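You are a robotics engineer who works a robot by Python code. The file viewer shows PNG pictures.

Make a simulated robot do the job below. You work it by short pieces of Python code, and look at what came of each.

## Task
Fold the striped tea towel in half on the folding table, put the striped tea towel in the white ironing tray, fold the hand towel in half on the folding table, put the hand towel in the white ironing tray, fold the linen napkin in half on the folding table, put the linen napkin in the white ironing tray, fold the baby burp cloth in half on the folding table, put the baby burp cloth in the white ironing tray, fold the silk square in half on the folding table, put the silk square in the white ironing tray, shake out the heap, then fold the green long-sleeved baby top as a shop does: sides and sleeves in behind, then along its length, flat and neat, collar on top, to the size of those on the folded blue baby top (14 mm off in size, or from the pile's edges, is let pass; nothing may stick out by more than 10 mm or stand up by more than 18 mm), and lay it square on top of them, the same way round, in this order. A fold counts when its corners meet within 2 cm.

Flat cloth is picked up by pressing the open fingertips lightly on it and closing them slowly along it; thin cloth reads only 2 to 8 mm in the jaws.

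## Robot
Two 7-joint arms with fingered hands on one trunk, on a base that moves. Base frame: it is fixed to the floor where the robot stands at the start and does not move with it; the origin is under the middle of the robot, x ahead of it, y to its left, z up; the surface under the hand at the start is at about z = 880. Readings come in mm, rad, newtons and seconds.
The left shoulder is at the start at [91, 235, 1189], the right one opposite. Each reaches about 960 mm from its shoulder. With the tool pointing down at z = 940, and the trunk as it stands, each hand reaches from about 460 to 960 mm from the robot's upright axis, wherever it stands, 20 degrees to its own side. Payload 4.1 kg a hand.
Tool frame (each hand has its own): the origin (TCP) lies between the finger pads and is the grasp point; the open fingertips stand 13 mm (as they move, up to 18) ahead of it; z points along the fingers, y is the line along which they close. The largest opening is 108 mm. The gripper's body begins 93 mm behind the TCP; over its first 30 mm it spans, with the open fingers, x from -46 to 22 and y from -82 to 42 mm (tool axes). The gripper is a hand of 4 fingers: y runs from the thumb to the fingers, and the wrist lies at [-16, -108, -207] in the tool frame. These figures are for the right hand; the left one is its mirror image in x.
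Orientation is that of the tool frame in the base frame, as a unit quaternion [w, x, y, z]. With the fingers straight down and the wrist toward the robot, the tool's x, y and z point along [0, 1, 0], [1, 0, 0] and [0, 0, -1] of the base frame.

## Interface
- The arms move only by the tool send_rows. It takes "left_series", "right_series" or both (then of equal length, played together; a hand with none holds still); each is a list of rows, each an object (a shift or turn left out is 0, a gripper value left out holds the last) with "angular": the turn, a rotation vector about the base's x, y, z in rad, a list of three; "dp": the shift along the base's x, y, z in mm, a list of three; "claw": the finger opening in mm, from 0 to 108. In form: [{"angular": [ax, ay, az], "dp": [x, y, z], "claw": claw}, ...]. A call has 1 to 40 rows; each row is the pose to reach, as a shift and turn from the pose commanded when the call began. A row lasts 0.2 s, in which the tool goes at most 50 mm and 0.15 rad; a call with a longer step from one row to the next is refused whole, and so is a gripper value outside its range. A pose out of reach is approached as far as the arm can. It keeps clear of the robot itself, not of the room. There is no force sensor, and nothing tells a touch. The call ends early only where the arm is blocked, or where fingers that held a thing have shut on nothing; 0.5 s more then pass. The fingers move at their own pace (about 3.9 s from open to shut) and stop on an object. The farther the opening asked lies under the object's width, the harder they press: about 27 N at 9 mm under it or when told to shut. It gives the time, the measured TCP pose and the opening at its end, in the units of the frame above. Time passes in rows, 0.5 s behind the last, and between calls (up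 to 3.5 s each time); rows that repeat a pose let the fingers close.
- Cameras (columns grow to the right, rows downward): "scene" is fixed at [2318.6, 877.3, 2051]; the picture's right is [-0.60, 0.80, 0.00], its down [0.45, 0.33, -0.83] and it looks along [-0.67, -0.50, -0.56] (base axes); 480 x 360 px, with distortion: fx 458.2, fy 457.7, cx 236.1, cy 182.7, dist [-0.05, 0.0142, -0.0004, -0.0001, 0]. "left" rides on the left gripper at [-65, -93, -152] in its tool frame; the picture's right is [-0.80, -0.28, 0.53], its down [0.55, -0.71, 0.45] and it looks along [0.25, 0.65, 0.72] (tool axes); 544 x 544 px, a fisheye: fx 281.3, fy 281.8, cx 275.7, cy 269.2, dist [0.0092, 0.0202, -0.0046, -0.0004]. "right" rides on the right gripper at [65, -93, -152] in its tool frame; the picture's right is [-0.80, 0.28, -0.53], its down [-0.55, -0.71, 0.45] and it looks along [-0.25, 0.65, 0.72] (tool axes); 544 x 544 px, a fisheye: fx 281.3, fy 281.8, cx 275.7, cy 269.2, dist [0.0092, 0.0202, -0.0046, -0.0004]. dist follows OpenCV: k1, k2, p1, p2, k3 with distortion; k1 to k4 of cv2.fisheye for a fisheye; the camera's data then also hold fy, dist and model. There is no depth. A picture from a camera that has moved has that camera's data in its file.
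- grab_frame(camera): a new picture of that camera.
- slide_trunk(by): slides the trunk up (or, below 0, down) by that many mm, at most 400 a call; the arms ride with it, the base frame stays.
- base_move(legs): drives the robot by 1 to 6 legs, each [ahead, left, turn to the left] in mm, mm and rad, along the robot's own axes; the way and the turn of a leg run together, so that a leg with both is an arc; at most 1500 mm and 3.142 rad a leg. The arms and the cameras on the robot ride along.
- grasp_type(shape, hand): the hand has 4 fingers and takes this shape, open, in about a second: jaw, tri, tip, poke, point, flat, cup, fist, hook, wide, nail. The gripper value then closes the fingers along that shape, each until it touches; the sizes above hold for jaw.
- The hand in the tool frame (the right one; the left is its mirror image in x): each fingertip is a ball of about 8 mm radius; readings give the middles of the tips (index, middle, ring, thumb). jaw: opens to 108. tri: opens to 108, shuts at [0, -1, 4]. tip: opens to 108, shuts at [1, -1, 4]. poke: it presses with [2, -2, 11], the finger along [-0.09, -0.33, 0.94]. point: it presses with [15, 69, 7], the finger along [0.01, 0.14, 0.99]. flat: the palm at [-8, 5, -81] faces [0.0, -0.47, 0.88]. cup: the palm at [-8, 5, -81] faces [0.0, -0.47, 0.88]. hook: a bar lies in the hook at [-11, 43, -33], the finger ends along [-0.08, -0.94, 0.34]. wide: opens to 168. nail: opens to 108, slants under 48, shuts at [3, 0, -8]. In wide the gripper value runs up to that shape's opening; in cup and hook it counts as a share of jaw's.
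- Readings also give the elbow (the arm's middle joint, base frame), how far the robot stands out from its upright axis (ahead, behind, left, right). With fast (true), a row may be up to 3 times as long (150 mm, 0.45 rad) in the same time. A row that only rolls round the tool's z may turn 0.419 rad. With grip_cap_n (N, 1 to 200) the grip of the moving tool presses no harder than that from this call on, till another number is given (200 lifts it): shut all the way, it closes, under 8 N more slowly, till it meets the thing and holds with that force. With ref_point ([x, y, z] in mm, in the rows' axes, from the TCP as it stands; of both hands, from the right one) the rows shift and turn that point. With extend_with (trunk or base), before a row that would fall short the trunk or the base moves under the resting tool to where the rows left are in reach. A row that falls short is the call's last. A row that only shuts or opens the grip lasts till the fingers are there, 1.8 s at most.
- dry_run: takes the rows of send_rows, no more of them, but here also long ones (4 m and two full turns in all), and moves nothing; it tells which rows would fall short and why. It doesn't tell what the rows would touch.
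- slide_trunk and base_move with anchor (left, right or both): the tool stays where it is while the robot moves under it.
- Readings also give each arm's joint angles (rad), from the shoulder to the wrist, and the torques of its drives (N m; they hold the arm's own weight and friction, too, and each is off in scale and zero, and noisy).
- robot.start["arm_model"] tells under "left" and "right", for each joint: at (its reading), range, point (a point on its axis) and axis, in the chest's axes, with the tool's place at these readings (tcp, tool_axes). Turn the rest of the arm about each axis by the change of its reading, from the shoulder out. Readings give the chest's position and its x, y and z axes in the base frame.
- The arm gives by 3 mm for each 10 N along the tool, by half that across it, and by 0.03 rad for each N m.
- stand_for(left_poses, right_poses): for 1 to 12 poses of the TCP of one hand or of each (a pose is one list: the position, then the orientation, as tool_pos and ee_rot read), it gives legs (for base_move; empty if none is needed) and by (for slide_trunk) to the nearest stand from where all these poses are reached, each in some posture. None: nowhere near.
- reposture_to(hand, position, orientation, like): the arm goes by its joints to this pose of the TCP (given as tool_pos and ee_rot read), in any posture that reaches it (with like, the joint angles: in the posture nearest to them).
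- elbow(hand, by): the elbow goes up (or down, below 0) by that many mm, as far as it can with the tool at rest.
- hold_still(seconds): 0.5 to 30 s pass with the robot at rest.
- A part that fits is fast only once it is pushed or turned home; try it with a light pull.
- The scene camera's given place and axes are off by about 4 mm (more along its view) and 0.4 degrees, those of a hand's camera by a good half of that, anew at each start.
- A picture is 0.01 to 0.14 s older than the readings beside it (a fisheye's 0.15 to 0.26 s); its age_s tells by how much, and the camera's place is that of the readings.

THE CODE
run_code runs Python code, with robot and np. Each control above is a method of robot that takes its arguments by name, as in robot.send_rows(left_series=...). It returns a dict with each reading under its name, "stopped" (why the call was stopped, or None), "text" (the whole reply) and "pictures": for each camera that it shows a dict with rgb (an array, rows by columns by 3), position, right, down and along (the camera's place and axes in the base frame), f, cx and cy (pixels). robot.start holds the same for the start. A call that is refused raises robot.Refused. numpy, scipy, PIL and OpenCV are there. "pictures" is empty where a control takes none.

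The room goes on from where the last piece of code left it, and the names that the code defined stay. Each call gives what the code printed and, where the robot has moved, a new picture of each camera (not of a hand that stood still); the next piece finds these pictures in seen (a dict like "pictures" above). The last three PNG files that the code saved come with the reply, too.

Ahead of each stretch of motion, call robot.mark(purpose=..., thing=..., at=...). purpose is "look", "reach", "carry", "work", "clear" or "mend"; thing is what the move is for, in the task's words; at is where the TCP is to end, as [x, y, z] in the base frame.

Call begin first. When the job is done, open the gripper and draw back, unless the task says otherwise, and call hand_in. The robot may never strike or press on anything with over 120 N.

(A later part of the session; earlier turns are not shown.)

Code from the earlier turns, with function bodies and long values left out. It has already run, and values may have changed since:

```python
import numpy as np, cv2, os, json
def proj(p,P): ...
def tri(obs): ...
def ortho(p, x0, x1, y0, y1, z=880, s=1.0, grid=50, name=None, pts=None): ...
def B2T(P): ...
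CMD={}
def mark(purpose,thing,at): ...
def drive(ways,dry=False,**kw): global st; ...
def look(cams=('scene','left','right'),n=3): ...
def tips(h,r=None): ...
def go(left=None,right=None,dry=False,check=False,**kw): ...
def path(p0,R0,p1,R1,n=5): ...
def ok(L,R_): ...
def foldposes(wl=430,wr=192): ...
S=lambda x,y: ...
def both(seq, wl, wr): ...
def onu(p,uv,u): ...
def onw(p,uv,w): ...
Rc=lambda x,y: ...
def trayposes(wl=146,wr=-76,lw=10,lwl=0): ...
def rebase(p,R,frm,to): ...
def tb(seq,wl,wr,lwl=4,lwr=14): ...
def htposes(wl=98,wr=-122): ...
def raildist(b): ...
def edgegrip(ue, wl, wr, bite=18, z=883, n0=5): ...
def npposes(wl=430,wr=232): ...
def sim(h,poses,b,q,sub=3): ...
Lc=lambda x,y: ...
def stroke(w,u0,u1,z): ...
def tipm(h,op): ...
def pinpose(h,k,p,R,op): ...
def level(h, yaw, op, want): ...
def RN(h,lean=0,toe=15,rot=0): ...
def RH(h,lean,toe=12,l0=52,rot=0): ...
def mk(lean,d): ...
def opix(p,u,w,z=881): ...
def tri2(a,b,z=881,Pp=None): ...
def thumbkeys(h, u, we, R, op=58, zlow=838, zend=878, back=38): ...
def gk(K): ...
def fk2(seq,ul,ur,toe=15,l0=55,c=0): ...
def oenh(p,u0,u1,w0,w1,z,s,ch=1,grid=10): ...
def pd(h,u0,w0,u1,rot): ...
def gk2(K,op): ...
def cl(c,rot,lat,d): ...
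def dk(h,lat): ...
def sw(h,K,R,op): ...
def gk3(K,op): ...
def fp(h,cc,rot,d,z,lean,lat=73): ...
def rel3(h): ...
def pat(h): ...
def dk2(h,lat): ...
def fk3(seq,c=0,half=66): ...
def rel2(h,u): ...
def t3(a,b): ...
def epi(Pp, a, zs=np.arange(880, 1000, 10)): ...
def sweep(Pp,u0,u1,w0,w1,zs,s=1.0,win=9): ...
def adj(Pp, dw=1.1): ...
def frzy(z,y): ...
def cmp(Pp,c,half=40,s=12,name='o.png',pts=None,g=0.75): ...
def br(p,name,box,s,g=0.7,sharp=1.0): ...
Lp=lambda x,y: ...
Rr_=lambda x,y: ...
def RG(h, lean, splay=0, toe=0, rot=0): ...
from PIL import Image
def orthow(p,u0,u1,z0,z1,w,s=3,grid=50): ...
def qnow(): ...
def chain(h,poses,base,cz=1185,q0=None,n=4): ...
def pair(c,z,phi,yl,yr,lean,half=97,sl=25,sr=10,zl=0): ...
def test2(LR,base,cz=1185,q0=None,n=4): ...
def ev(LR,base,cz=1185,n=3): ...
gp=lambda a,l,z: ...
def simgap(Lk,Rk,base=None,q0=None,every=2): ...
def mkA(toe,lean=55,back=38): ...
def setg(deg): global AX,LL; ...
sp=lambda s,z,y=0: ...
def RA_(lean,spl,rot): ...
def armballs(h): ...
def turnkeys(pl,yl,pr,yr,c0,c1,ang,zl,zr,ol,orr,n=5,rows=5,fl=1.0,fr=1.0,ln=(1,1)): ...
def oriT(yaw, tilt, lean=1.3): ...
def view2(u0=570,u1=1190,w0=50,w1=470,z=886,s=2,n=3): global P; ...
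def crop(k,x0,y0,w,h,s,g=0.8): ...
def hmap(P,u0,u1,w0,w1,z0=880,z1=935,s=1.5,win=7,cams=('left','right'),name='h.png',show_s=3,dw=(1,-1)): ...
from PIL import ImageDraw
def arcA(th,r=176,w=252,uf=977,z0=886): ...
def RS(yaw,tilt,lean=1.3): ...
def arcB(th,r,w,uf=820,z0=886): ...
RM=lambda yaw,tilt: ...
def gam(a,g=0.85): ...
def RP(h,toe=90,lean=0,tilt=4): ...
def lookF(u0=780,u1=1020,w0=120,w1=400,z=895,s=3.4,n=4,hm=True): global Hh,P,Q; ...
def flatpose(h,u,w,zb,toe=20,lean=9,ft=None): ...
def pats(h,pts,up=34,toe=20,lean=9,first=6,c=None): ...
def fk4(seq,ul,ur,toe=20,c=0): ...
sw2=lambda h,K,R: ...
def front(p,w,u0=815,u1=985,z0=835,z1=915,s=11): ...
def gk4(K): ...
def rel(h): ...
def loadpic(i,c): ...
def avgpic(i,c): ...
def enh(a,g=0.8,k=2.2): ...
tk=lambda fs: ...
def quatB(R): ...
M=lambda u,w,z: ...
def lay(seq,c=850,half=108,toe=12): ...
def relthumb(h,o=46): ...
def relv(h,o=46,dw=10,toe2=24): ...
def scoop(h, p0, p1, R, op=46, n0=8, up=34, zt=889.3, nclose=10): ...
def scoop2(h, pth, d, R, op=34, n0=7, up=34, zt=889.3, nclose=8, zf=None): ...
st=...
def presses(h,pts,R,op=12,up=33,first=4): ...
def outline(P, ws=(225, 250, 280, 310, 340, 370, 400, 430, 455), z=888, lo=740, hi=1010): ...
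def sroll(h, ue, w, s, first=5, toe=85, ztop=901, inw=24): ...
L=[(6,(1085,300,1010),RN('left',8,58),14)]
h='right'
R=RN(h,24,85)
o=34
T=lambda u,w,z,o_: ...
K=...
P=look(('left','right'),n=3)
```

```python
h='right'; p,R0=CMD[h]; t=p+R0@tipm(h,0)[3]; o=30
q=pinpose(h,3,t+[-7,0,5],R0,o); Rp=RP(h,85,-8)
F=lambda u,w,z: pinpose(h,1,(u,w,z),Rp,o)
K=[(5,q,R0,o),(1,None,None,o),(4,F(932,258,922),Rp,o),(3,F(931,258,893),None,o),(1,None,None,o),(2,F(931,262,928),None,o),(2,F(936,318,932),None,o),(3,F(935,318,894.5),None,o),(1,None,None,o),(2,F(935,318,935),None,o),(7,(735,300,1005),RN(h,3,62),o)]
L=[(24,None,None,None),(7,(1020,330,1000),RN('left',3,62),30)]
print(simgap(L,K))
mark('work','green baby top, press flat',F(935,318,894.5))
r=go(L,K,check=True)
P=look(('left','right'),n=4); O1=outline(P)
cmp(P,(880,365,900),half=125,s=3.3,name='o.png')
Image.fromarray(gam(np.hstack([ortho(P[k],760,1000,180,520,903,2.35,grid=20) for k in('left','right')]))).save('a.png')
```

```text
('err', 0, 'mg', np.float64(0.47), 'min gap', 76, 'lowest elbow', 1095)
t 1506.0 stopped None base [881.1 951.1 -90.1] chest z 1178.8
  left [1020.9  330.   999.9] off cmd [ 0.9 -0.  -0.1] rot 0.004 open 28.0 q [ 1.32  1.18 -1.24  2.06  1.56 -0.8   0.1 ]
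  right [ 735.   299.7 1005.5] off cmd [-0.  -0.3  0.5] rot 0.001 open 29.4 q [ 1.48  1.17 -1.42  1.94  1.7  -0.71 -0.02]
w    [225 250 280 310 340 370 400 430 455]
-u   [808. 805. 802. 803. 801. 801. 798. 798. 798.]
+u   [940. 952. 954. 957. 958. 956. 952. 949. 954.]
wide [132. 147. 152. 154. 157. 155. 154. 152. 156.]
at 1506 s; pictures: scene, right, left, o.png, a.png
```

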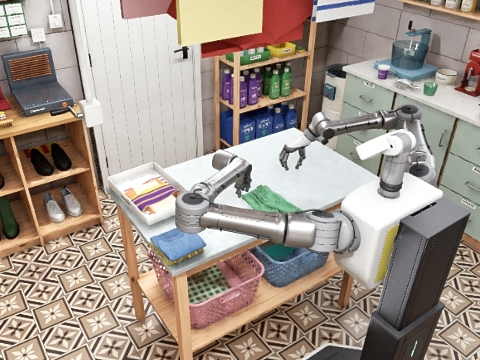

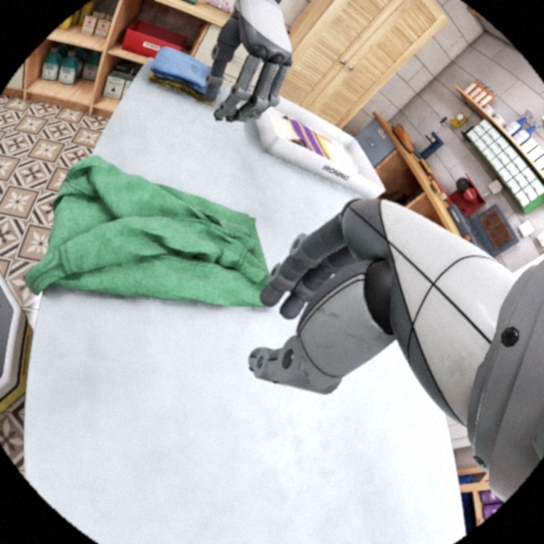

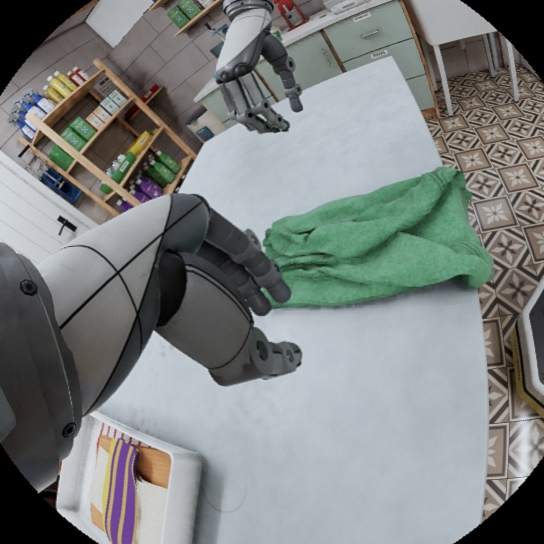

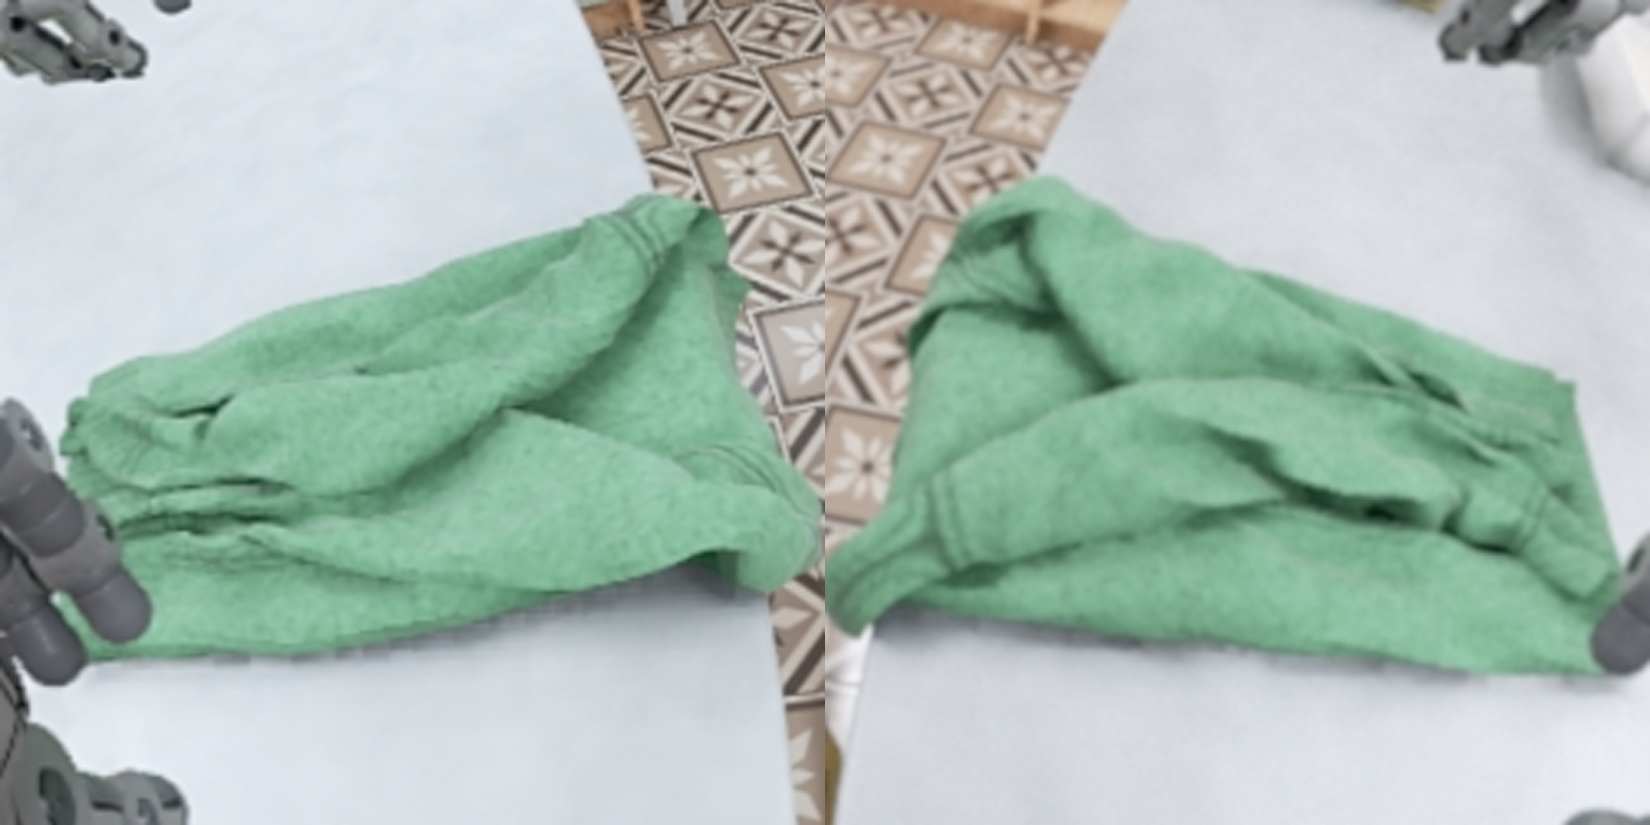

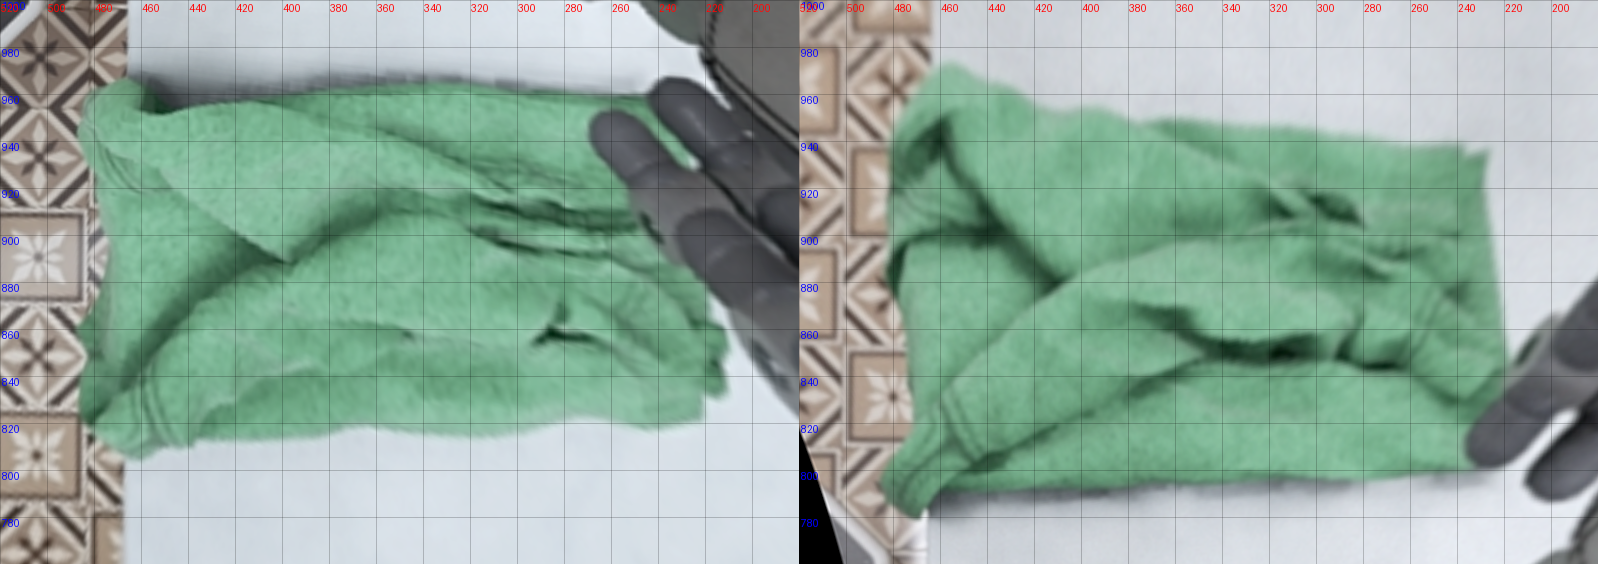

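```python
PS0=P
mark('reach','green baby top, shoulders',(985,470,985))
drive([(878,997,-90)])
L=[(6,(985,455,985),RN('left',14,40),50)]; K=[(6,(770,455,985),RN('right',14,40),50)]
print(simgap(L,K))
r=go(L,K,check=True)
P=look(('left','right'),n=5)
cmp(P,(878,470,890),half=100,s=4.1,name='o.png')
Image.fromarray(gam(np.hstack([ortho(P[k],760,1000,380,560,890,3.6,grid=20) for k in('left','right')]))).save('a.png')
```

```text
leg [-45.86  -3.16   0.  ] least distance to the table 477.0
t 1507.5 stopped None base [880.3 998.3 -90. ] chest z 1178.8
  left [1016.8  375.3 1000. ] off cmd [0. 0. 0.] rot 0.000 open 28.0 q [ 1.33  1.18 -1.24  2.05  1.55 -0.8   0.1 ]
  right [ 731.   345.3 1005.3] off cmd [0. 0. 0.] rot 0.000 open 29.4 q [ 1.48  1.16 -1.42  1.94  1.7  -0.71 -0.02]
('err', 0, 'mg', np.float64(0.07), 'min gap', 156, 'lowest elbow', 1149)
t 1509.2 stopped None base [880.4 998.1 -90. ] chest z 1180.7
  left [984.6 454.8 985.1] off cmd [-0.4 -0.2  0.1] rot 0.006 open 47.1 q [ 0.99  1.18 -1.15  2.46  0.59 -0.94  1.04]
  right [769.9 455.2 984.7] off cmd [-0.1  0.2 -0.3] rot 0.003 open 48.2 q [ 1.12  1.24 -1.33  2.45  0.53 -0.84  1.15]
at 1509 s; pictures: scene, right, left, o.png, a.png
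```

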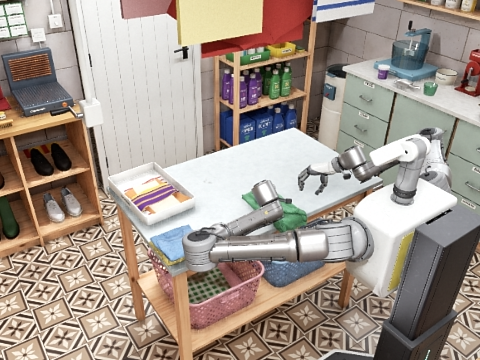

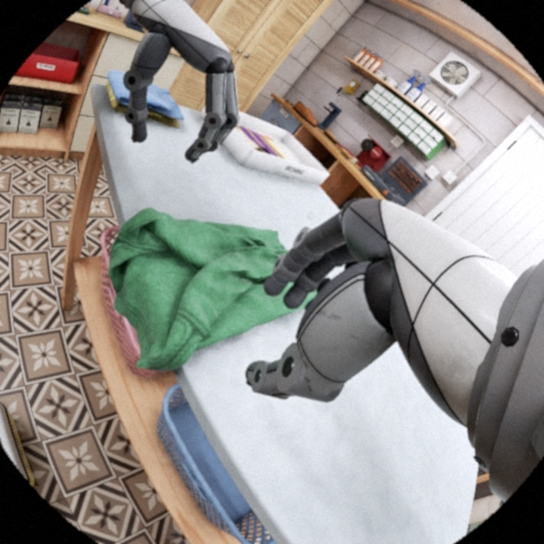

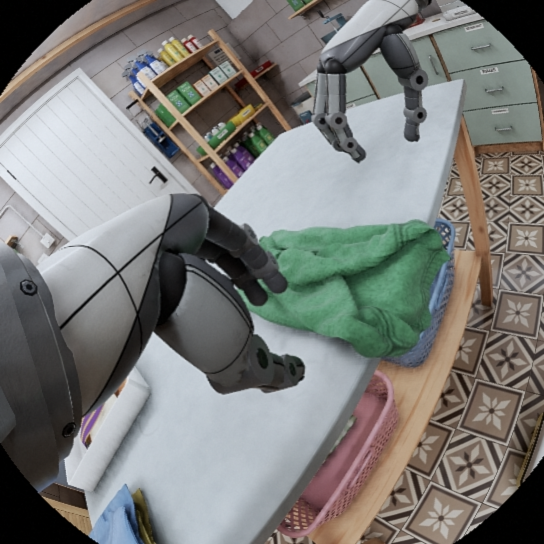

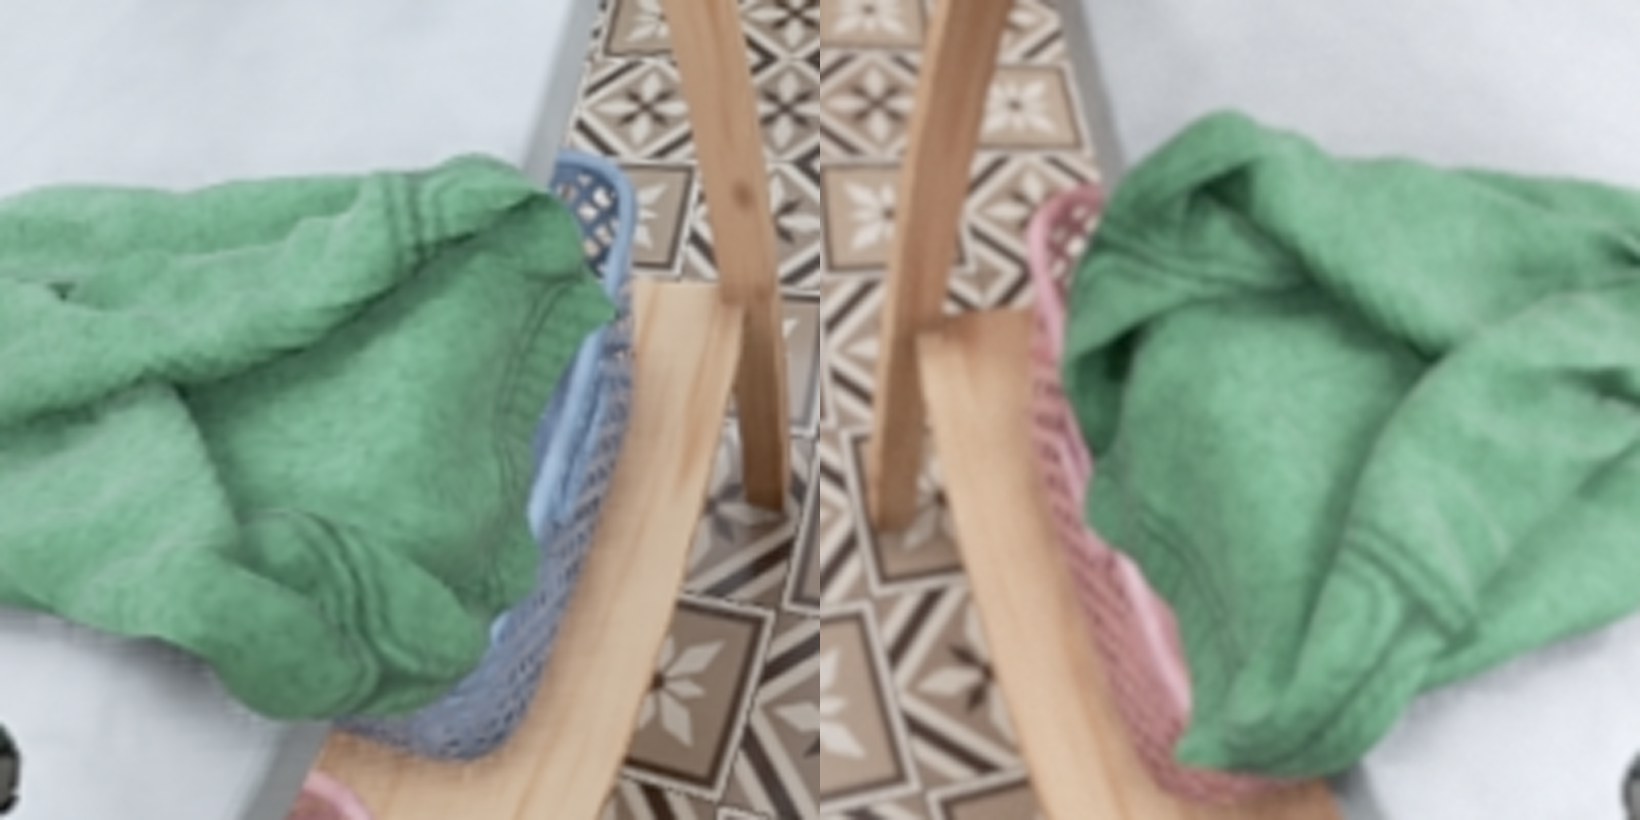

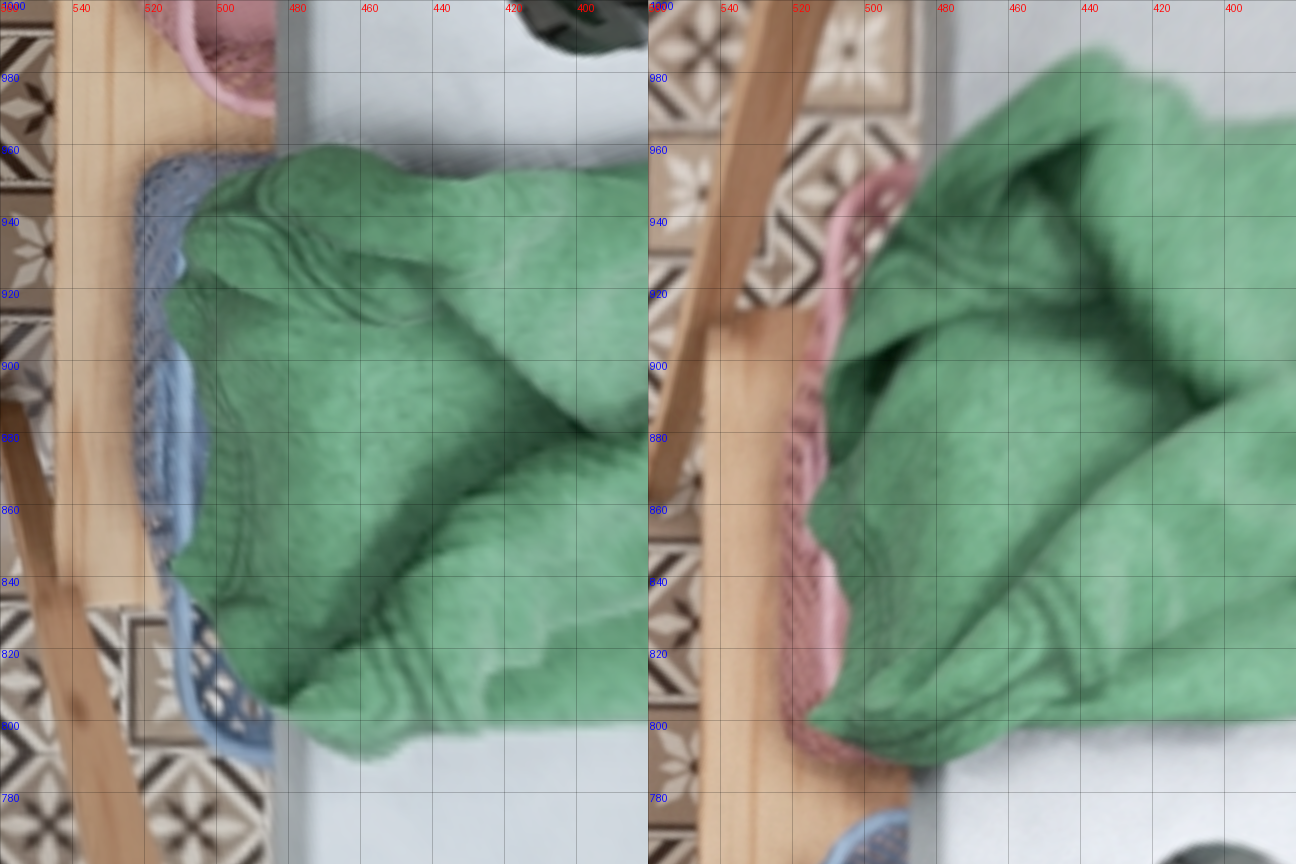

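```python
PN2=P
h='left'; o=46; Ra,Rb,Rc=RN(h,26,82),RN(h,22,82),RN(h,20,82); T=lambda u,w,z,R: pinpose(h,3,(u,w,z),R,o)
K=[(6,T(980,458,925,Ra),Ra,o),(2,T(976,459,897,Ra),Ra,o),(3,T(952,461,905,Ra),Ra,o),(3,T(926,463,912,Rb),Rb,o),(2,T(916,464,902,Rc),Rc,o),(1,None,None,o),(3,T(920,464,940,Rb),Rb,o),(5,(985,465,980),RN(h,18,42),60)]
Kr=[(6,(740,465,985),RN('right',20,42),60)]
print(simgap(K,Kr))
mark('work','green baby top, shoulder fold',K[4][1])
r=go(K,Kr,check=True)
P=look(('left','right'),n=5)
cmp(P,(878,470,890),half=100,s=4.1,name='o.png')
Image.fromarray(gam(np.hstack([ortho(P[k],760,1000,380,560,895,3.6,grid=20) for k in('left','right')]))).save('a.png')
```

```text
('err', 0, 'mg', np.float64(0.06), 'min gap', 90, 'lowest elbow', 1144)
t 1515.2 stopped None base [880.4 998.1 -90. ] chest z 1179.1
  left [985.1 465.3 980.2] off cmd [0.1 0.3 0.2] rot 0.005 open 59.4 q [ 0.9   1.2  -1.13  2.48  0.48 -0.86  1.04]
  right [739.9 465.2 985.1] off cmd [-0.1  0.2  0.1] rot 0.004 open 59.3 q [ 0.98  1.36 -1.28  2.47  0.37 -0.67  1.15]
at 1515 s; pictures: scene, right, left, o.png, a.png
```

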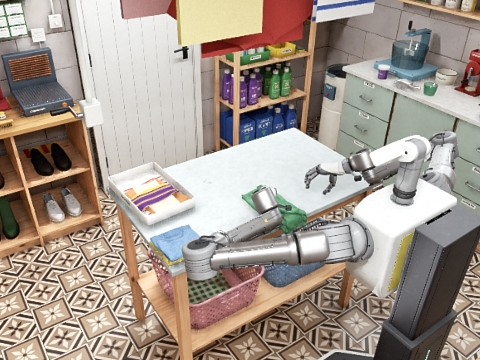

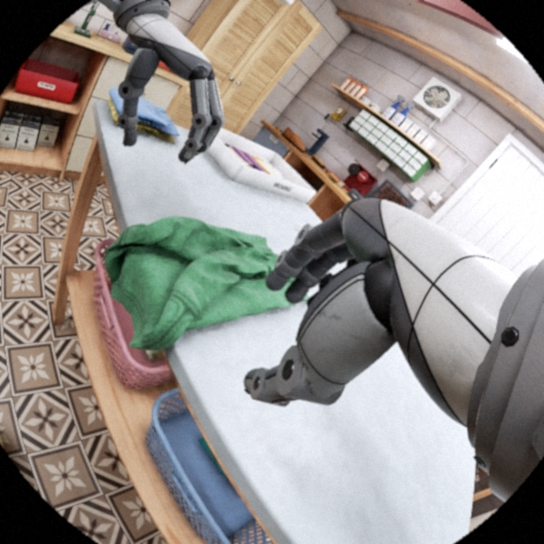

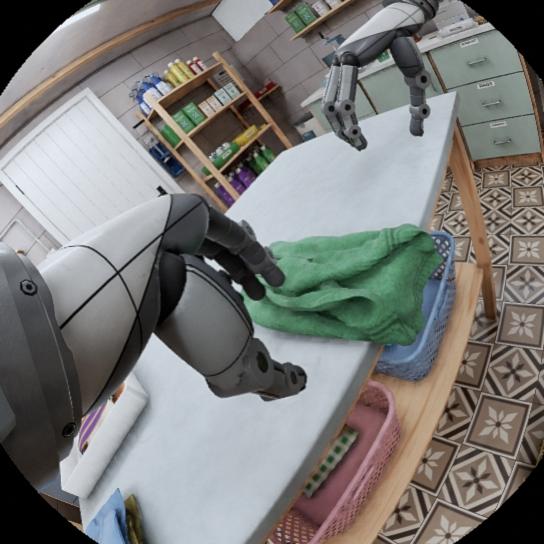

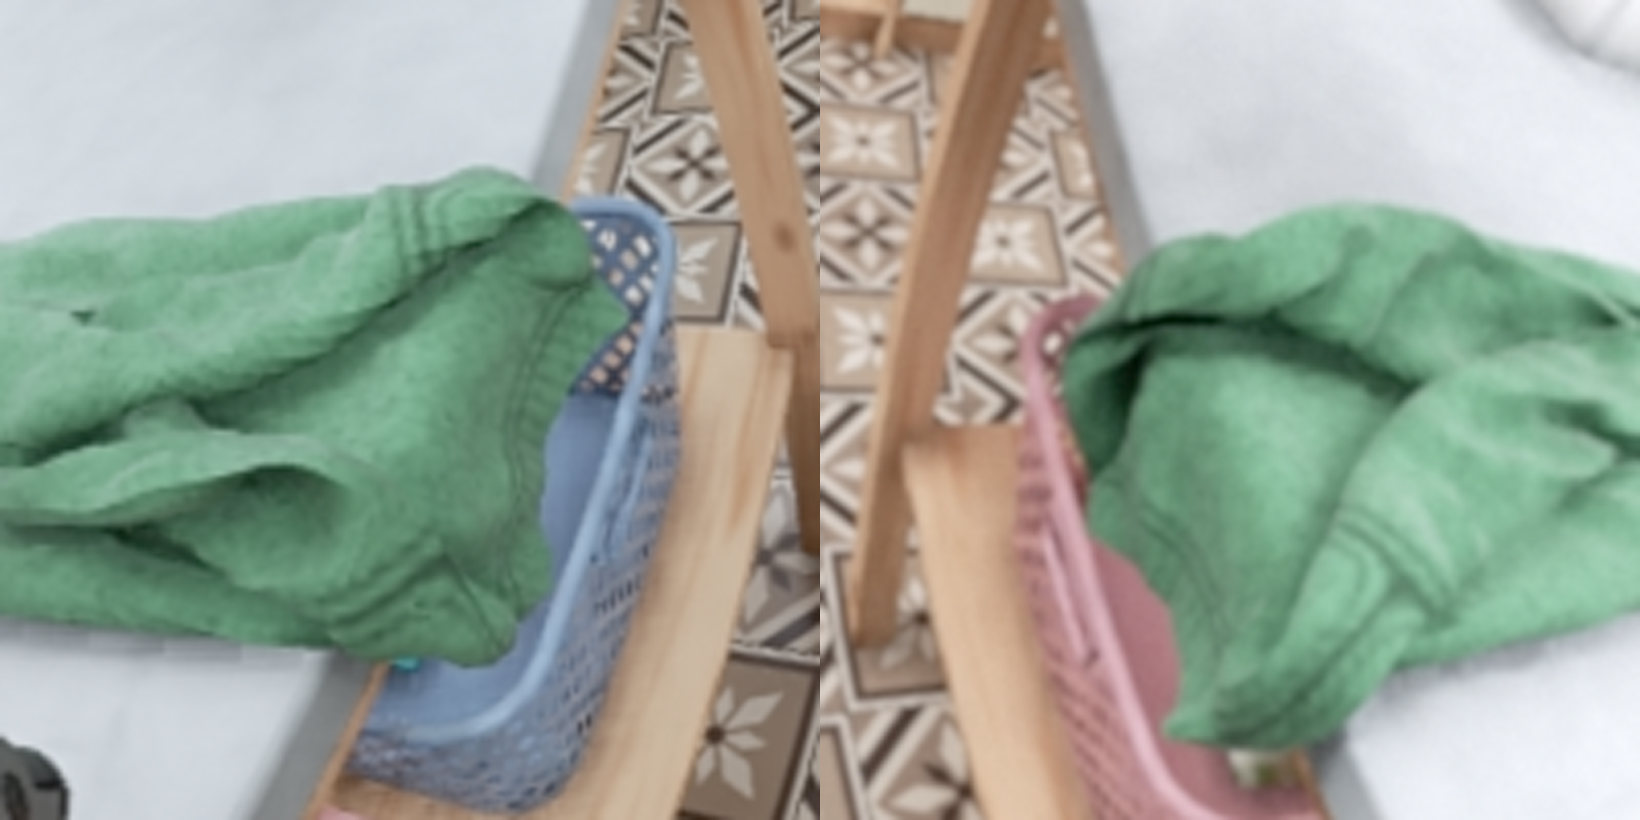

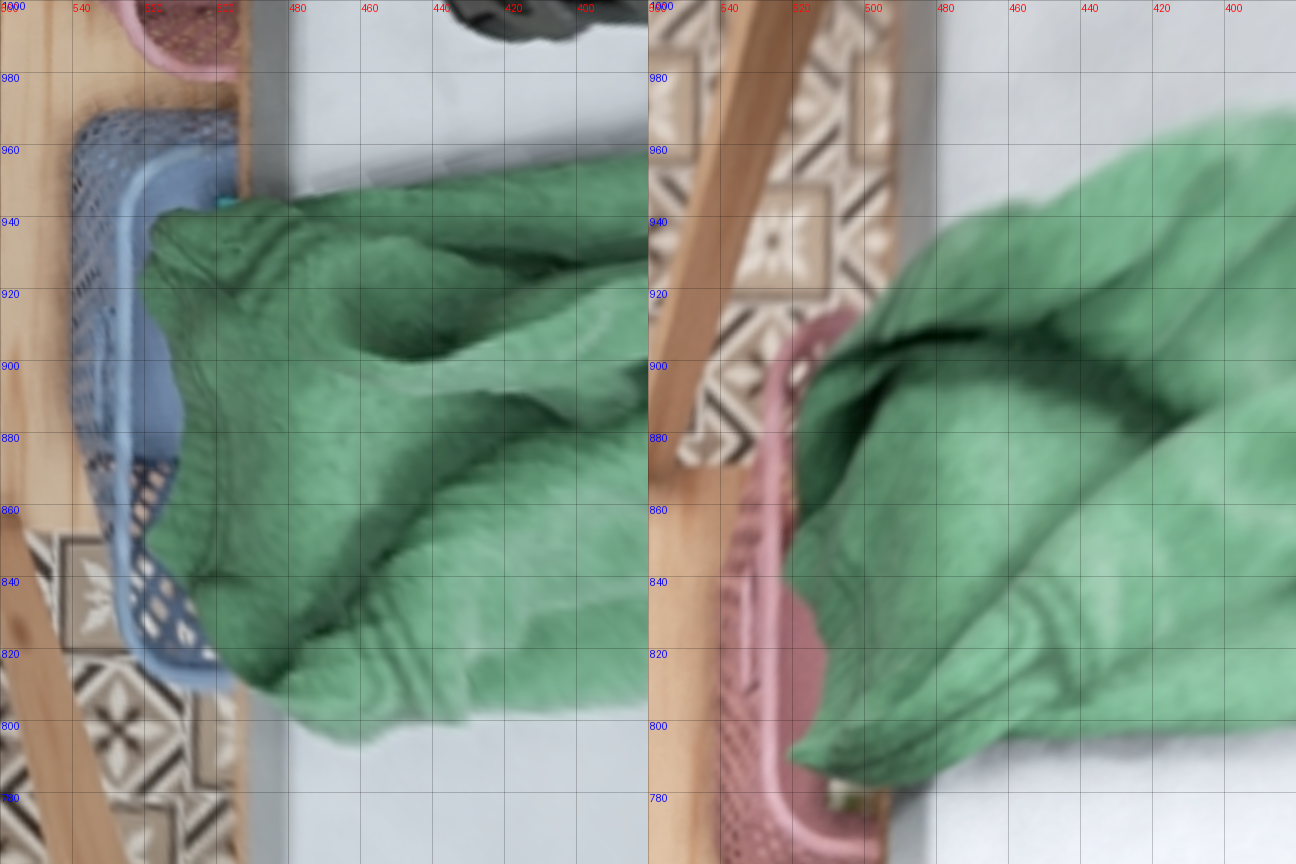

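```python
h='left'; o=46; Rp=RP(h,80,-6); F=lambda u,w,z: pinpose(h,1,(u,w,z),Rp,o)
K=[(6,F(884,420,945),Rp,o),(2,F(886,420,918),None,o),(3,F(914,419,910),None,o),(2,F(926,418,896.5),None,o),(1,None,None,o),(3,F(927,420,935),None,o),(5,(985,465,980),RN(h,18,42),60)]
print(simgap(K,None))
mark('work','green baby top, press flat',K[3][1])
r=go(K,None,check=True)
P=look(('left','right'),n=5)
cmp(P,(878,450,895),half=100,s=4.1,name='o.png')
Image.fromarray(gam(np.hstack([ortho(P[k],760,1000,340,540,900,3.6,grid=20) for k in('left','right')]))).save('a.png')
```

```text
('err', 0, 'mg', np.float64(0.06), 'min gap', 89, 'lowest elbow', 1151)
t 1520.5 stopped None base [880.4 998.1 -90. ] chest z 1178.1
  left [984.4 464.8 980. ] off cmd [-0.6 -0.2  0. ] rot 0.006 open 59.1 q [ 0.93  1.21 -1.16  2.48  0.48 -0.85  1.06]
  right [739.7 464.9 984.9] off cmd [-0.3 -0.1 -0.1] rot 0.002 open 59.3 q [ 0.98  1.36 -1.28  2.47  0.38 -0.67  1.15]
at 1521 s; pictures: scene, o.png, a.png
```

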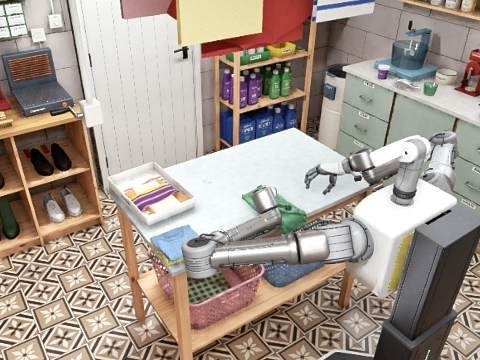

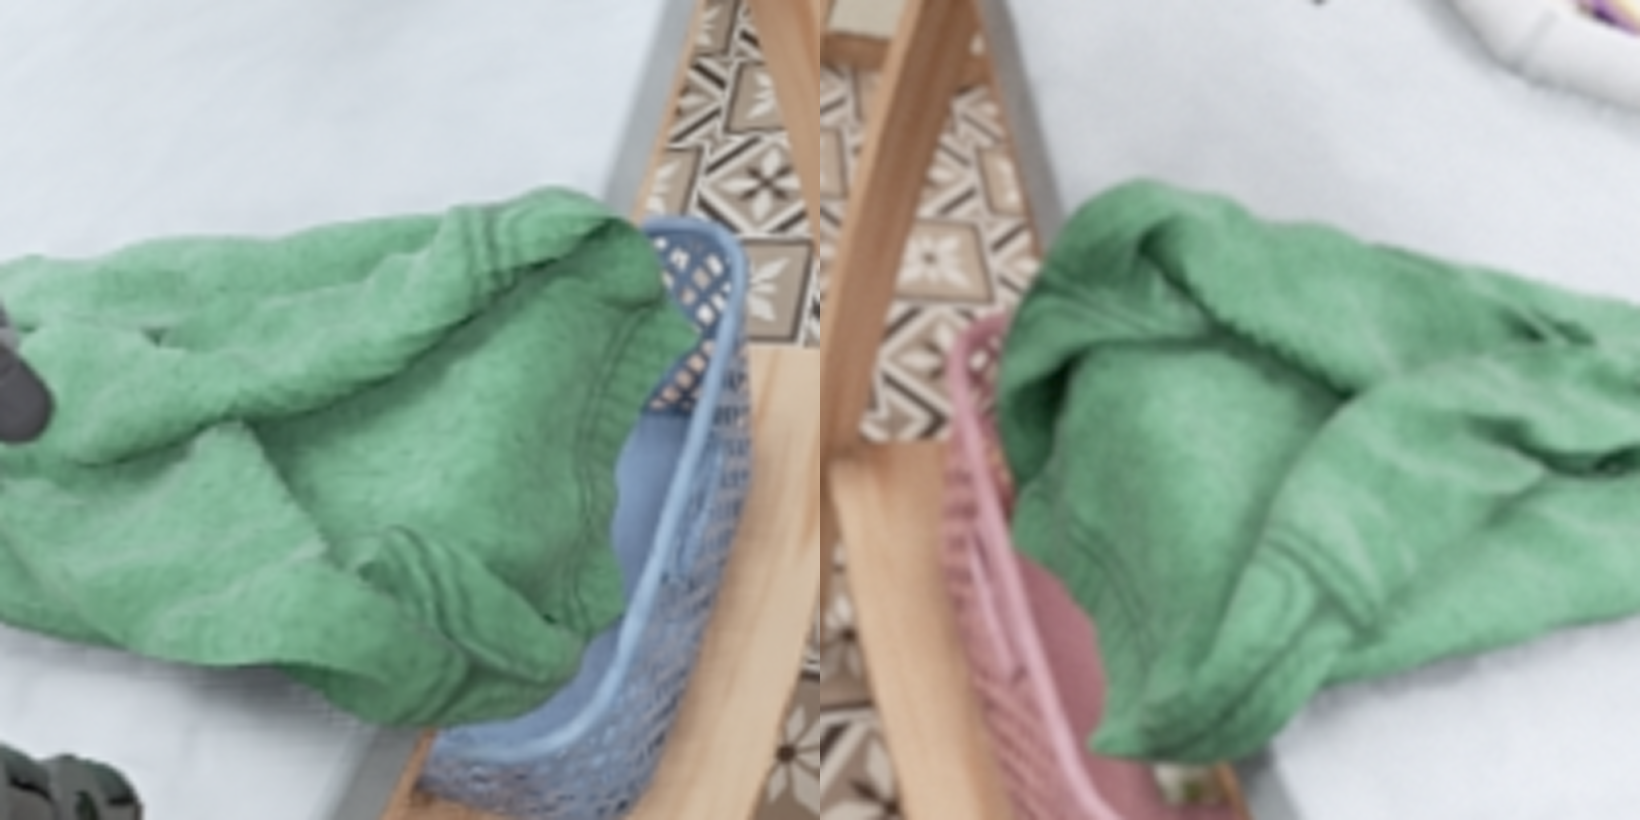

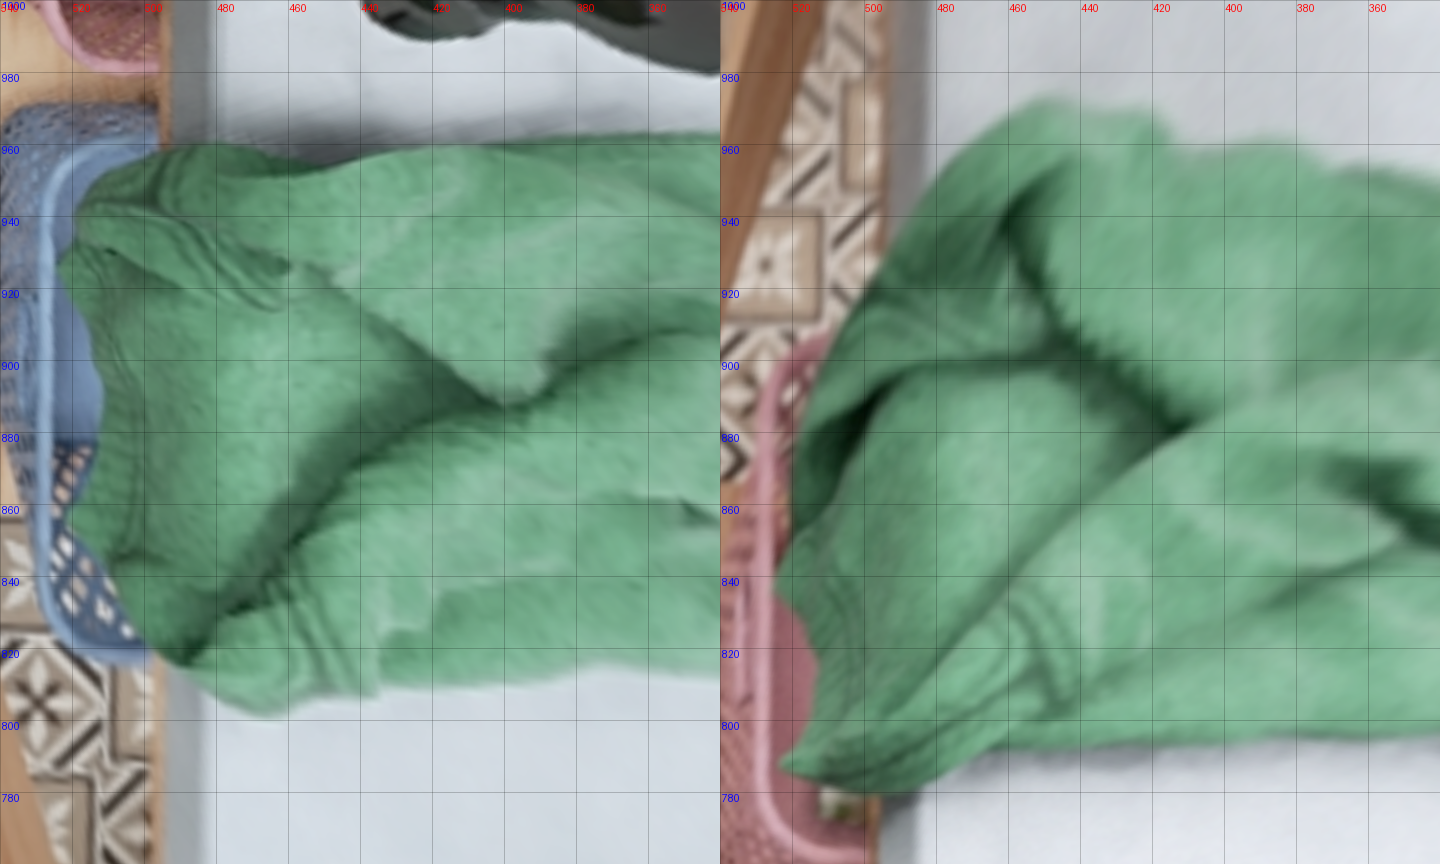

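```python
op=76
RL,RR=RH('left',55,toe=22,l0=55),RH('right',55,toe=22,l0=55)
KL=thumbkeys('left',929,472,RL,op=op,zlow=832,zend=878,back=46); KR=thumbkeys('right',817,473.5,RR,op=op,zlow=832,zend=878,back=46)
print([np.round(k[0],1) for k in KL],[np.round(k[0],1) for k in KR])
L=[(6,KL[0][0]+[14,8,56],RH('left',40,toe=26,l0=55),op-4),(4,KL[0][0],RL,op)]; K=[(6,KR[0][0]+[-20,8,56],RH('right',40,toe=26,l0=55),op-4),(4,KR[0][0],RR,op)]
print(simgap(L,K),ok(L+gk4(KL)[1:],K+gk4(KR)[1:]))
mark('reach','green baby top, shoulders',KR[3][0])
r=go(L,K,check=True)
P=look(('left','right'),n=3)
print(tips('left').round(),tips('right').round())
Image.fromarray(np.hstack([crop('left',150,100,394,340,2.05),crop('right',0,100,394,340,2.05)])).save('o.png')
```

```text
[array([915.6, 507.7, 870.7]), array([915.6, 461.7, 870.7]), array([918.4, 465.5, 910.4]), array([928.9, 479.6, 887.1])] [array([830.4, 509.2, 870.7]), array([830.4, 463.2, 870.7]), array([827.6, 467. , 910.4]), array([817.1, 481.1, 887.1])]
('err', 0, 'mg', np.float64(0.04), 'min gap', 38, 'lowest elbow', 931) OK
t 1523.0 stopped None base [880.4 998.1 -90. ] chest z 1178.6
  left [915.3 507.9 871. ] off cmd [-0.3  0.2  0.3] rot 0.002 open 75.6 q [ 0.34  0.72 -1.28  2.1  -1.17 -1.    1.7 ]
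  right [830.5 510.  870.1] off cmd [ 0.1  0.7 -0.6] rot 0.004 open 75.9 q [ 0.33  0.76 -1.28  2.12 -1.18 -1.    1.73]
[[895. 484. 905.]
 [913. 477. 906.]
 [931. 473. 909.]
 [930. 527. 833.]] [[849. 486. 905.]
 [833. 479. 905.]
 [815. 475. 909.]
 [818. 530. 831.]]
at 1523 s; pictures: scene, right, left, o.png
```

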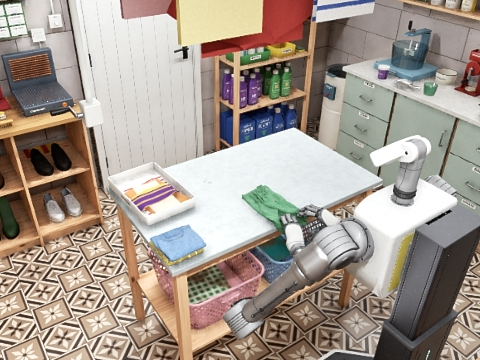

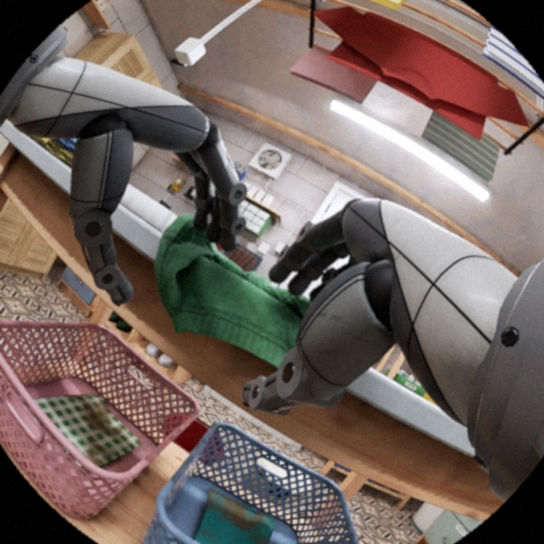

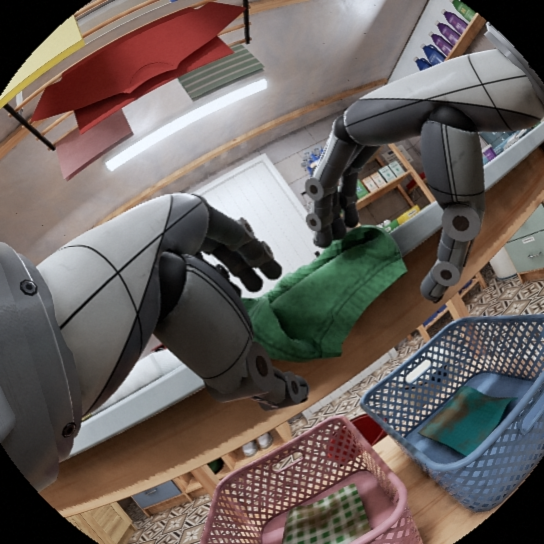

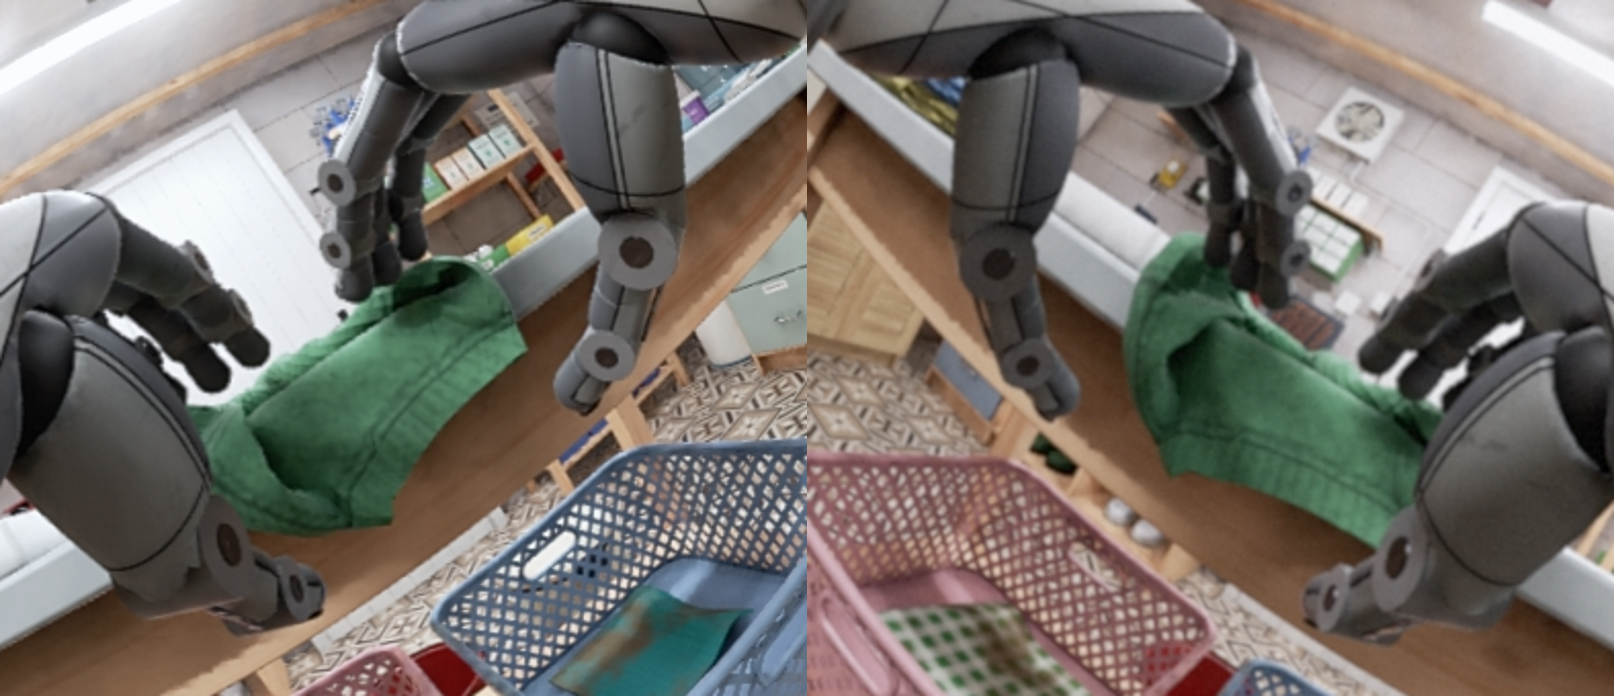

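```python
X,e=tri([(P['left'],(341,354)),(P['right'],(177,330))]); print('B neck',X.round(),e)
pts=[(929,505,844),(929,484,844),(929,484,878),(817,505,844),(817,484,844),(817,484,878)]
ims=[]
for k,x0 in(('left',200),('right',90)):
    a=crop(k,x0,190,260,220,3.1,g=0.6); I=Image.fromarray(a); D=ImageDraw.Draw(I)
    for i,q in enumerate(proj(P[k],np.array(pts,float))):
        x,y=(q[0]-x0+.5)*3.1,(q[1]-190+.5)*3.1; D.ellipse([x-4,y-4,x+4,y+4],outline=(255,0,255)); D.text((x+5,y-5),str(i),fill=(255,0,255))
    ims.append(np.array(I))
Image.fromarray(np.hstack(ims)).save('o.png')
print(st['left_elbow'],B2T(st['left_elbow']),B2T(st['right_elbow']))
```

```text
B neck [889. 496. 828.] [0.5, 0.5]
[1523.0, 324.0, 896.0] [1341.4902182   790.51185599  896.        ] [405.44945346 795.77367429 902.        ]
at 1523 s; pictures: o.png
```

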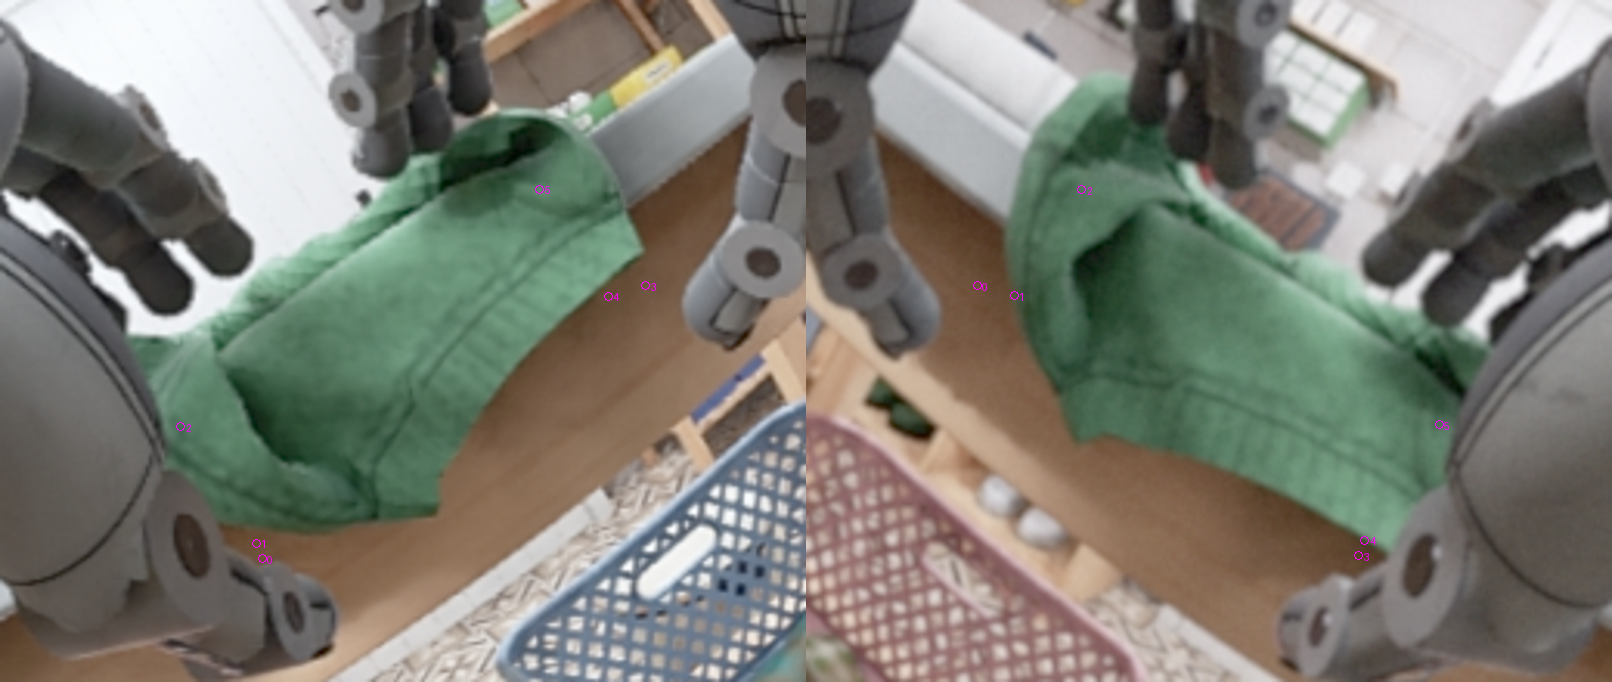

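```python
def gkeys(h,u,we,R,o=100,zl=833,ze=879):
    T=lambda w,z,o_: pinpose(h,3,(u,w,z),R,o_); w=we+10.5
    return [(5,T(w+36,zl,o),None,o),(3,T(w,zl+2,o),None,o),(4,T(w,ze-12,o-20),None,o-20),(6,T(w,ze,o-52),None,o-52),(9,T(w,ze,0),None,0),(3,None,None,0)]
L=gkeys('left',929,472,RL); K=gkeys('right',817,473.5,RR)
print(simgap(L,K))
mark('reach','green baby top, shoulders',K[4][1])
r=go(L,K,check=True,grip_cap_n=12)
P=look(('left','right'),n=3)
print(tips('left').round(),tips('right').round())
Image.fromarray(np.hstack([crop('left',150,100,394,340,2.05,g=0.65),crop('right',0,100,394,340,2.05,g=0.65)])).save('o.png')
```

```text
('err', 0, 'mg', np.float64(0.38), 'min gap', 30, 'lowest elbow', 895)
t 1529.8 stopped None base [880.4 998.1 -90. ] chest z 1179.1
  left [929.2 480.  888.5] off cmd [0.3 0.4 0.4] rot 0.003 open 5.3 q [ 0.38  0.76 -1.23  2.11 -1.09 -0.96  1.71]
  right [816.9 481.7 889. ] off cmd [-0.2  0.6  0.9] rot 0.003 open 3.7 q [ 0.38  0.8  -1.23  2.12 -1.1  -0.96  1.73]
[[919. 475. 892.]
 [935. 469. 895.]
 [954. 468. 892.]
 [929. 483. 880.]] [[827. 477. 892.]
 [813. 469. 895.]
 [793. 468. 891.]
 [816. 485. 879.]]
at 1530 s; pictures: scene, right, left, o.png
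```

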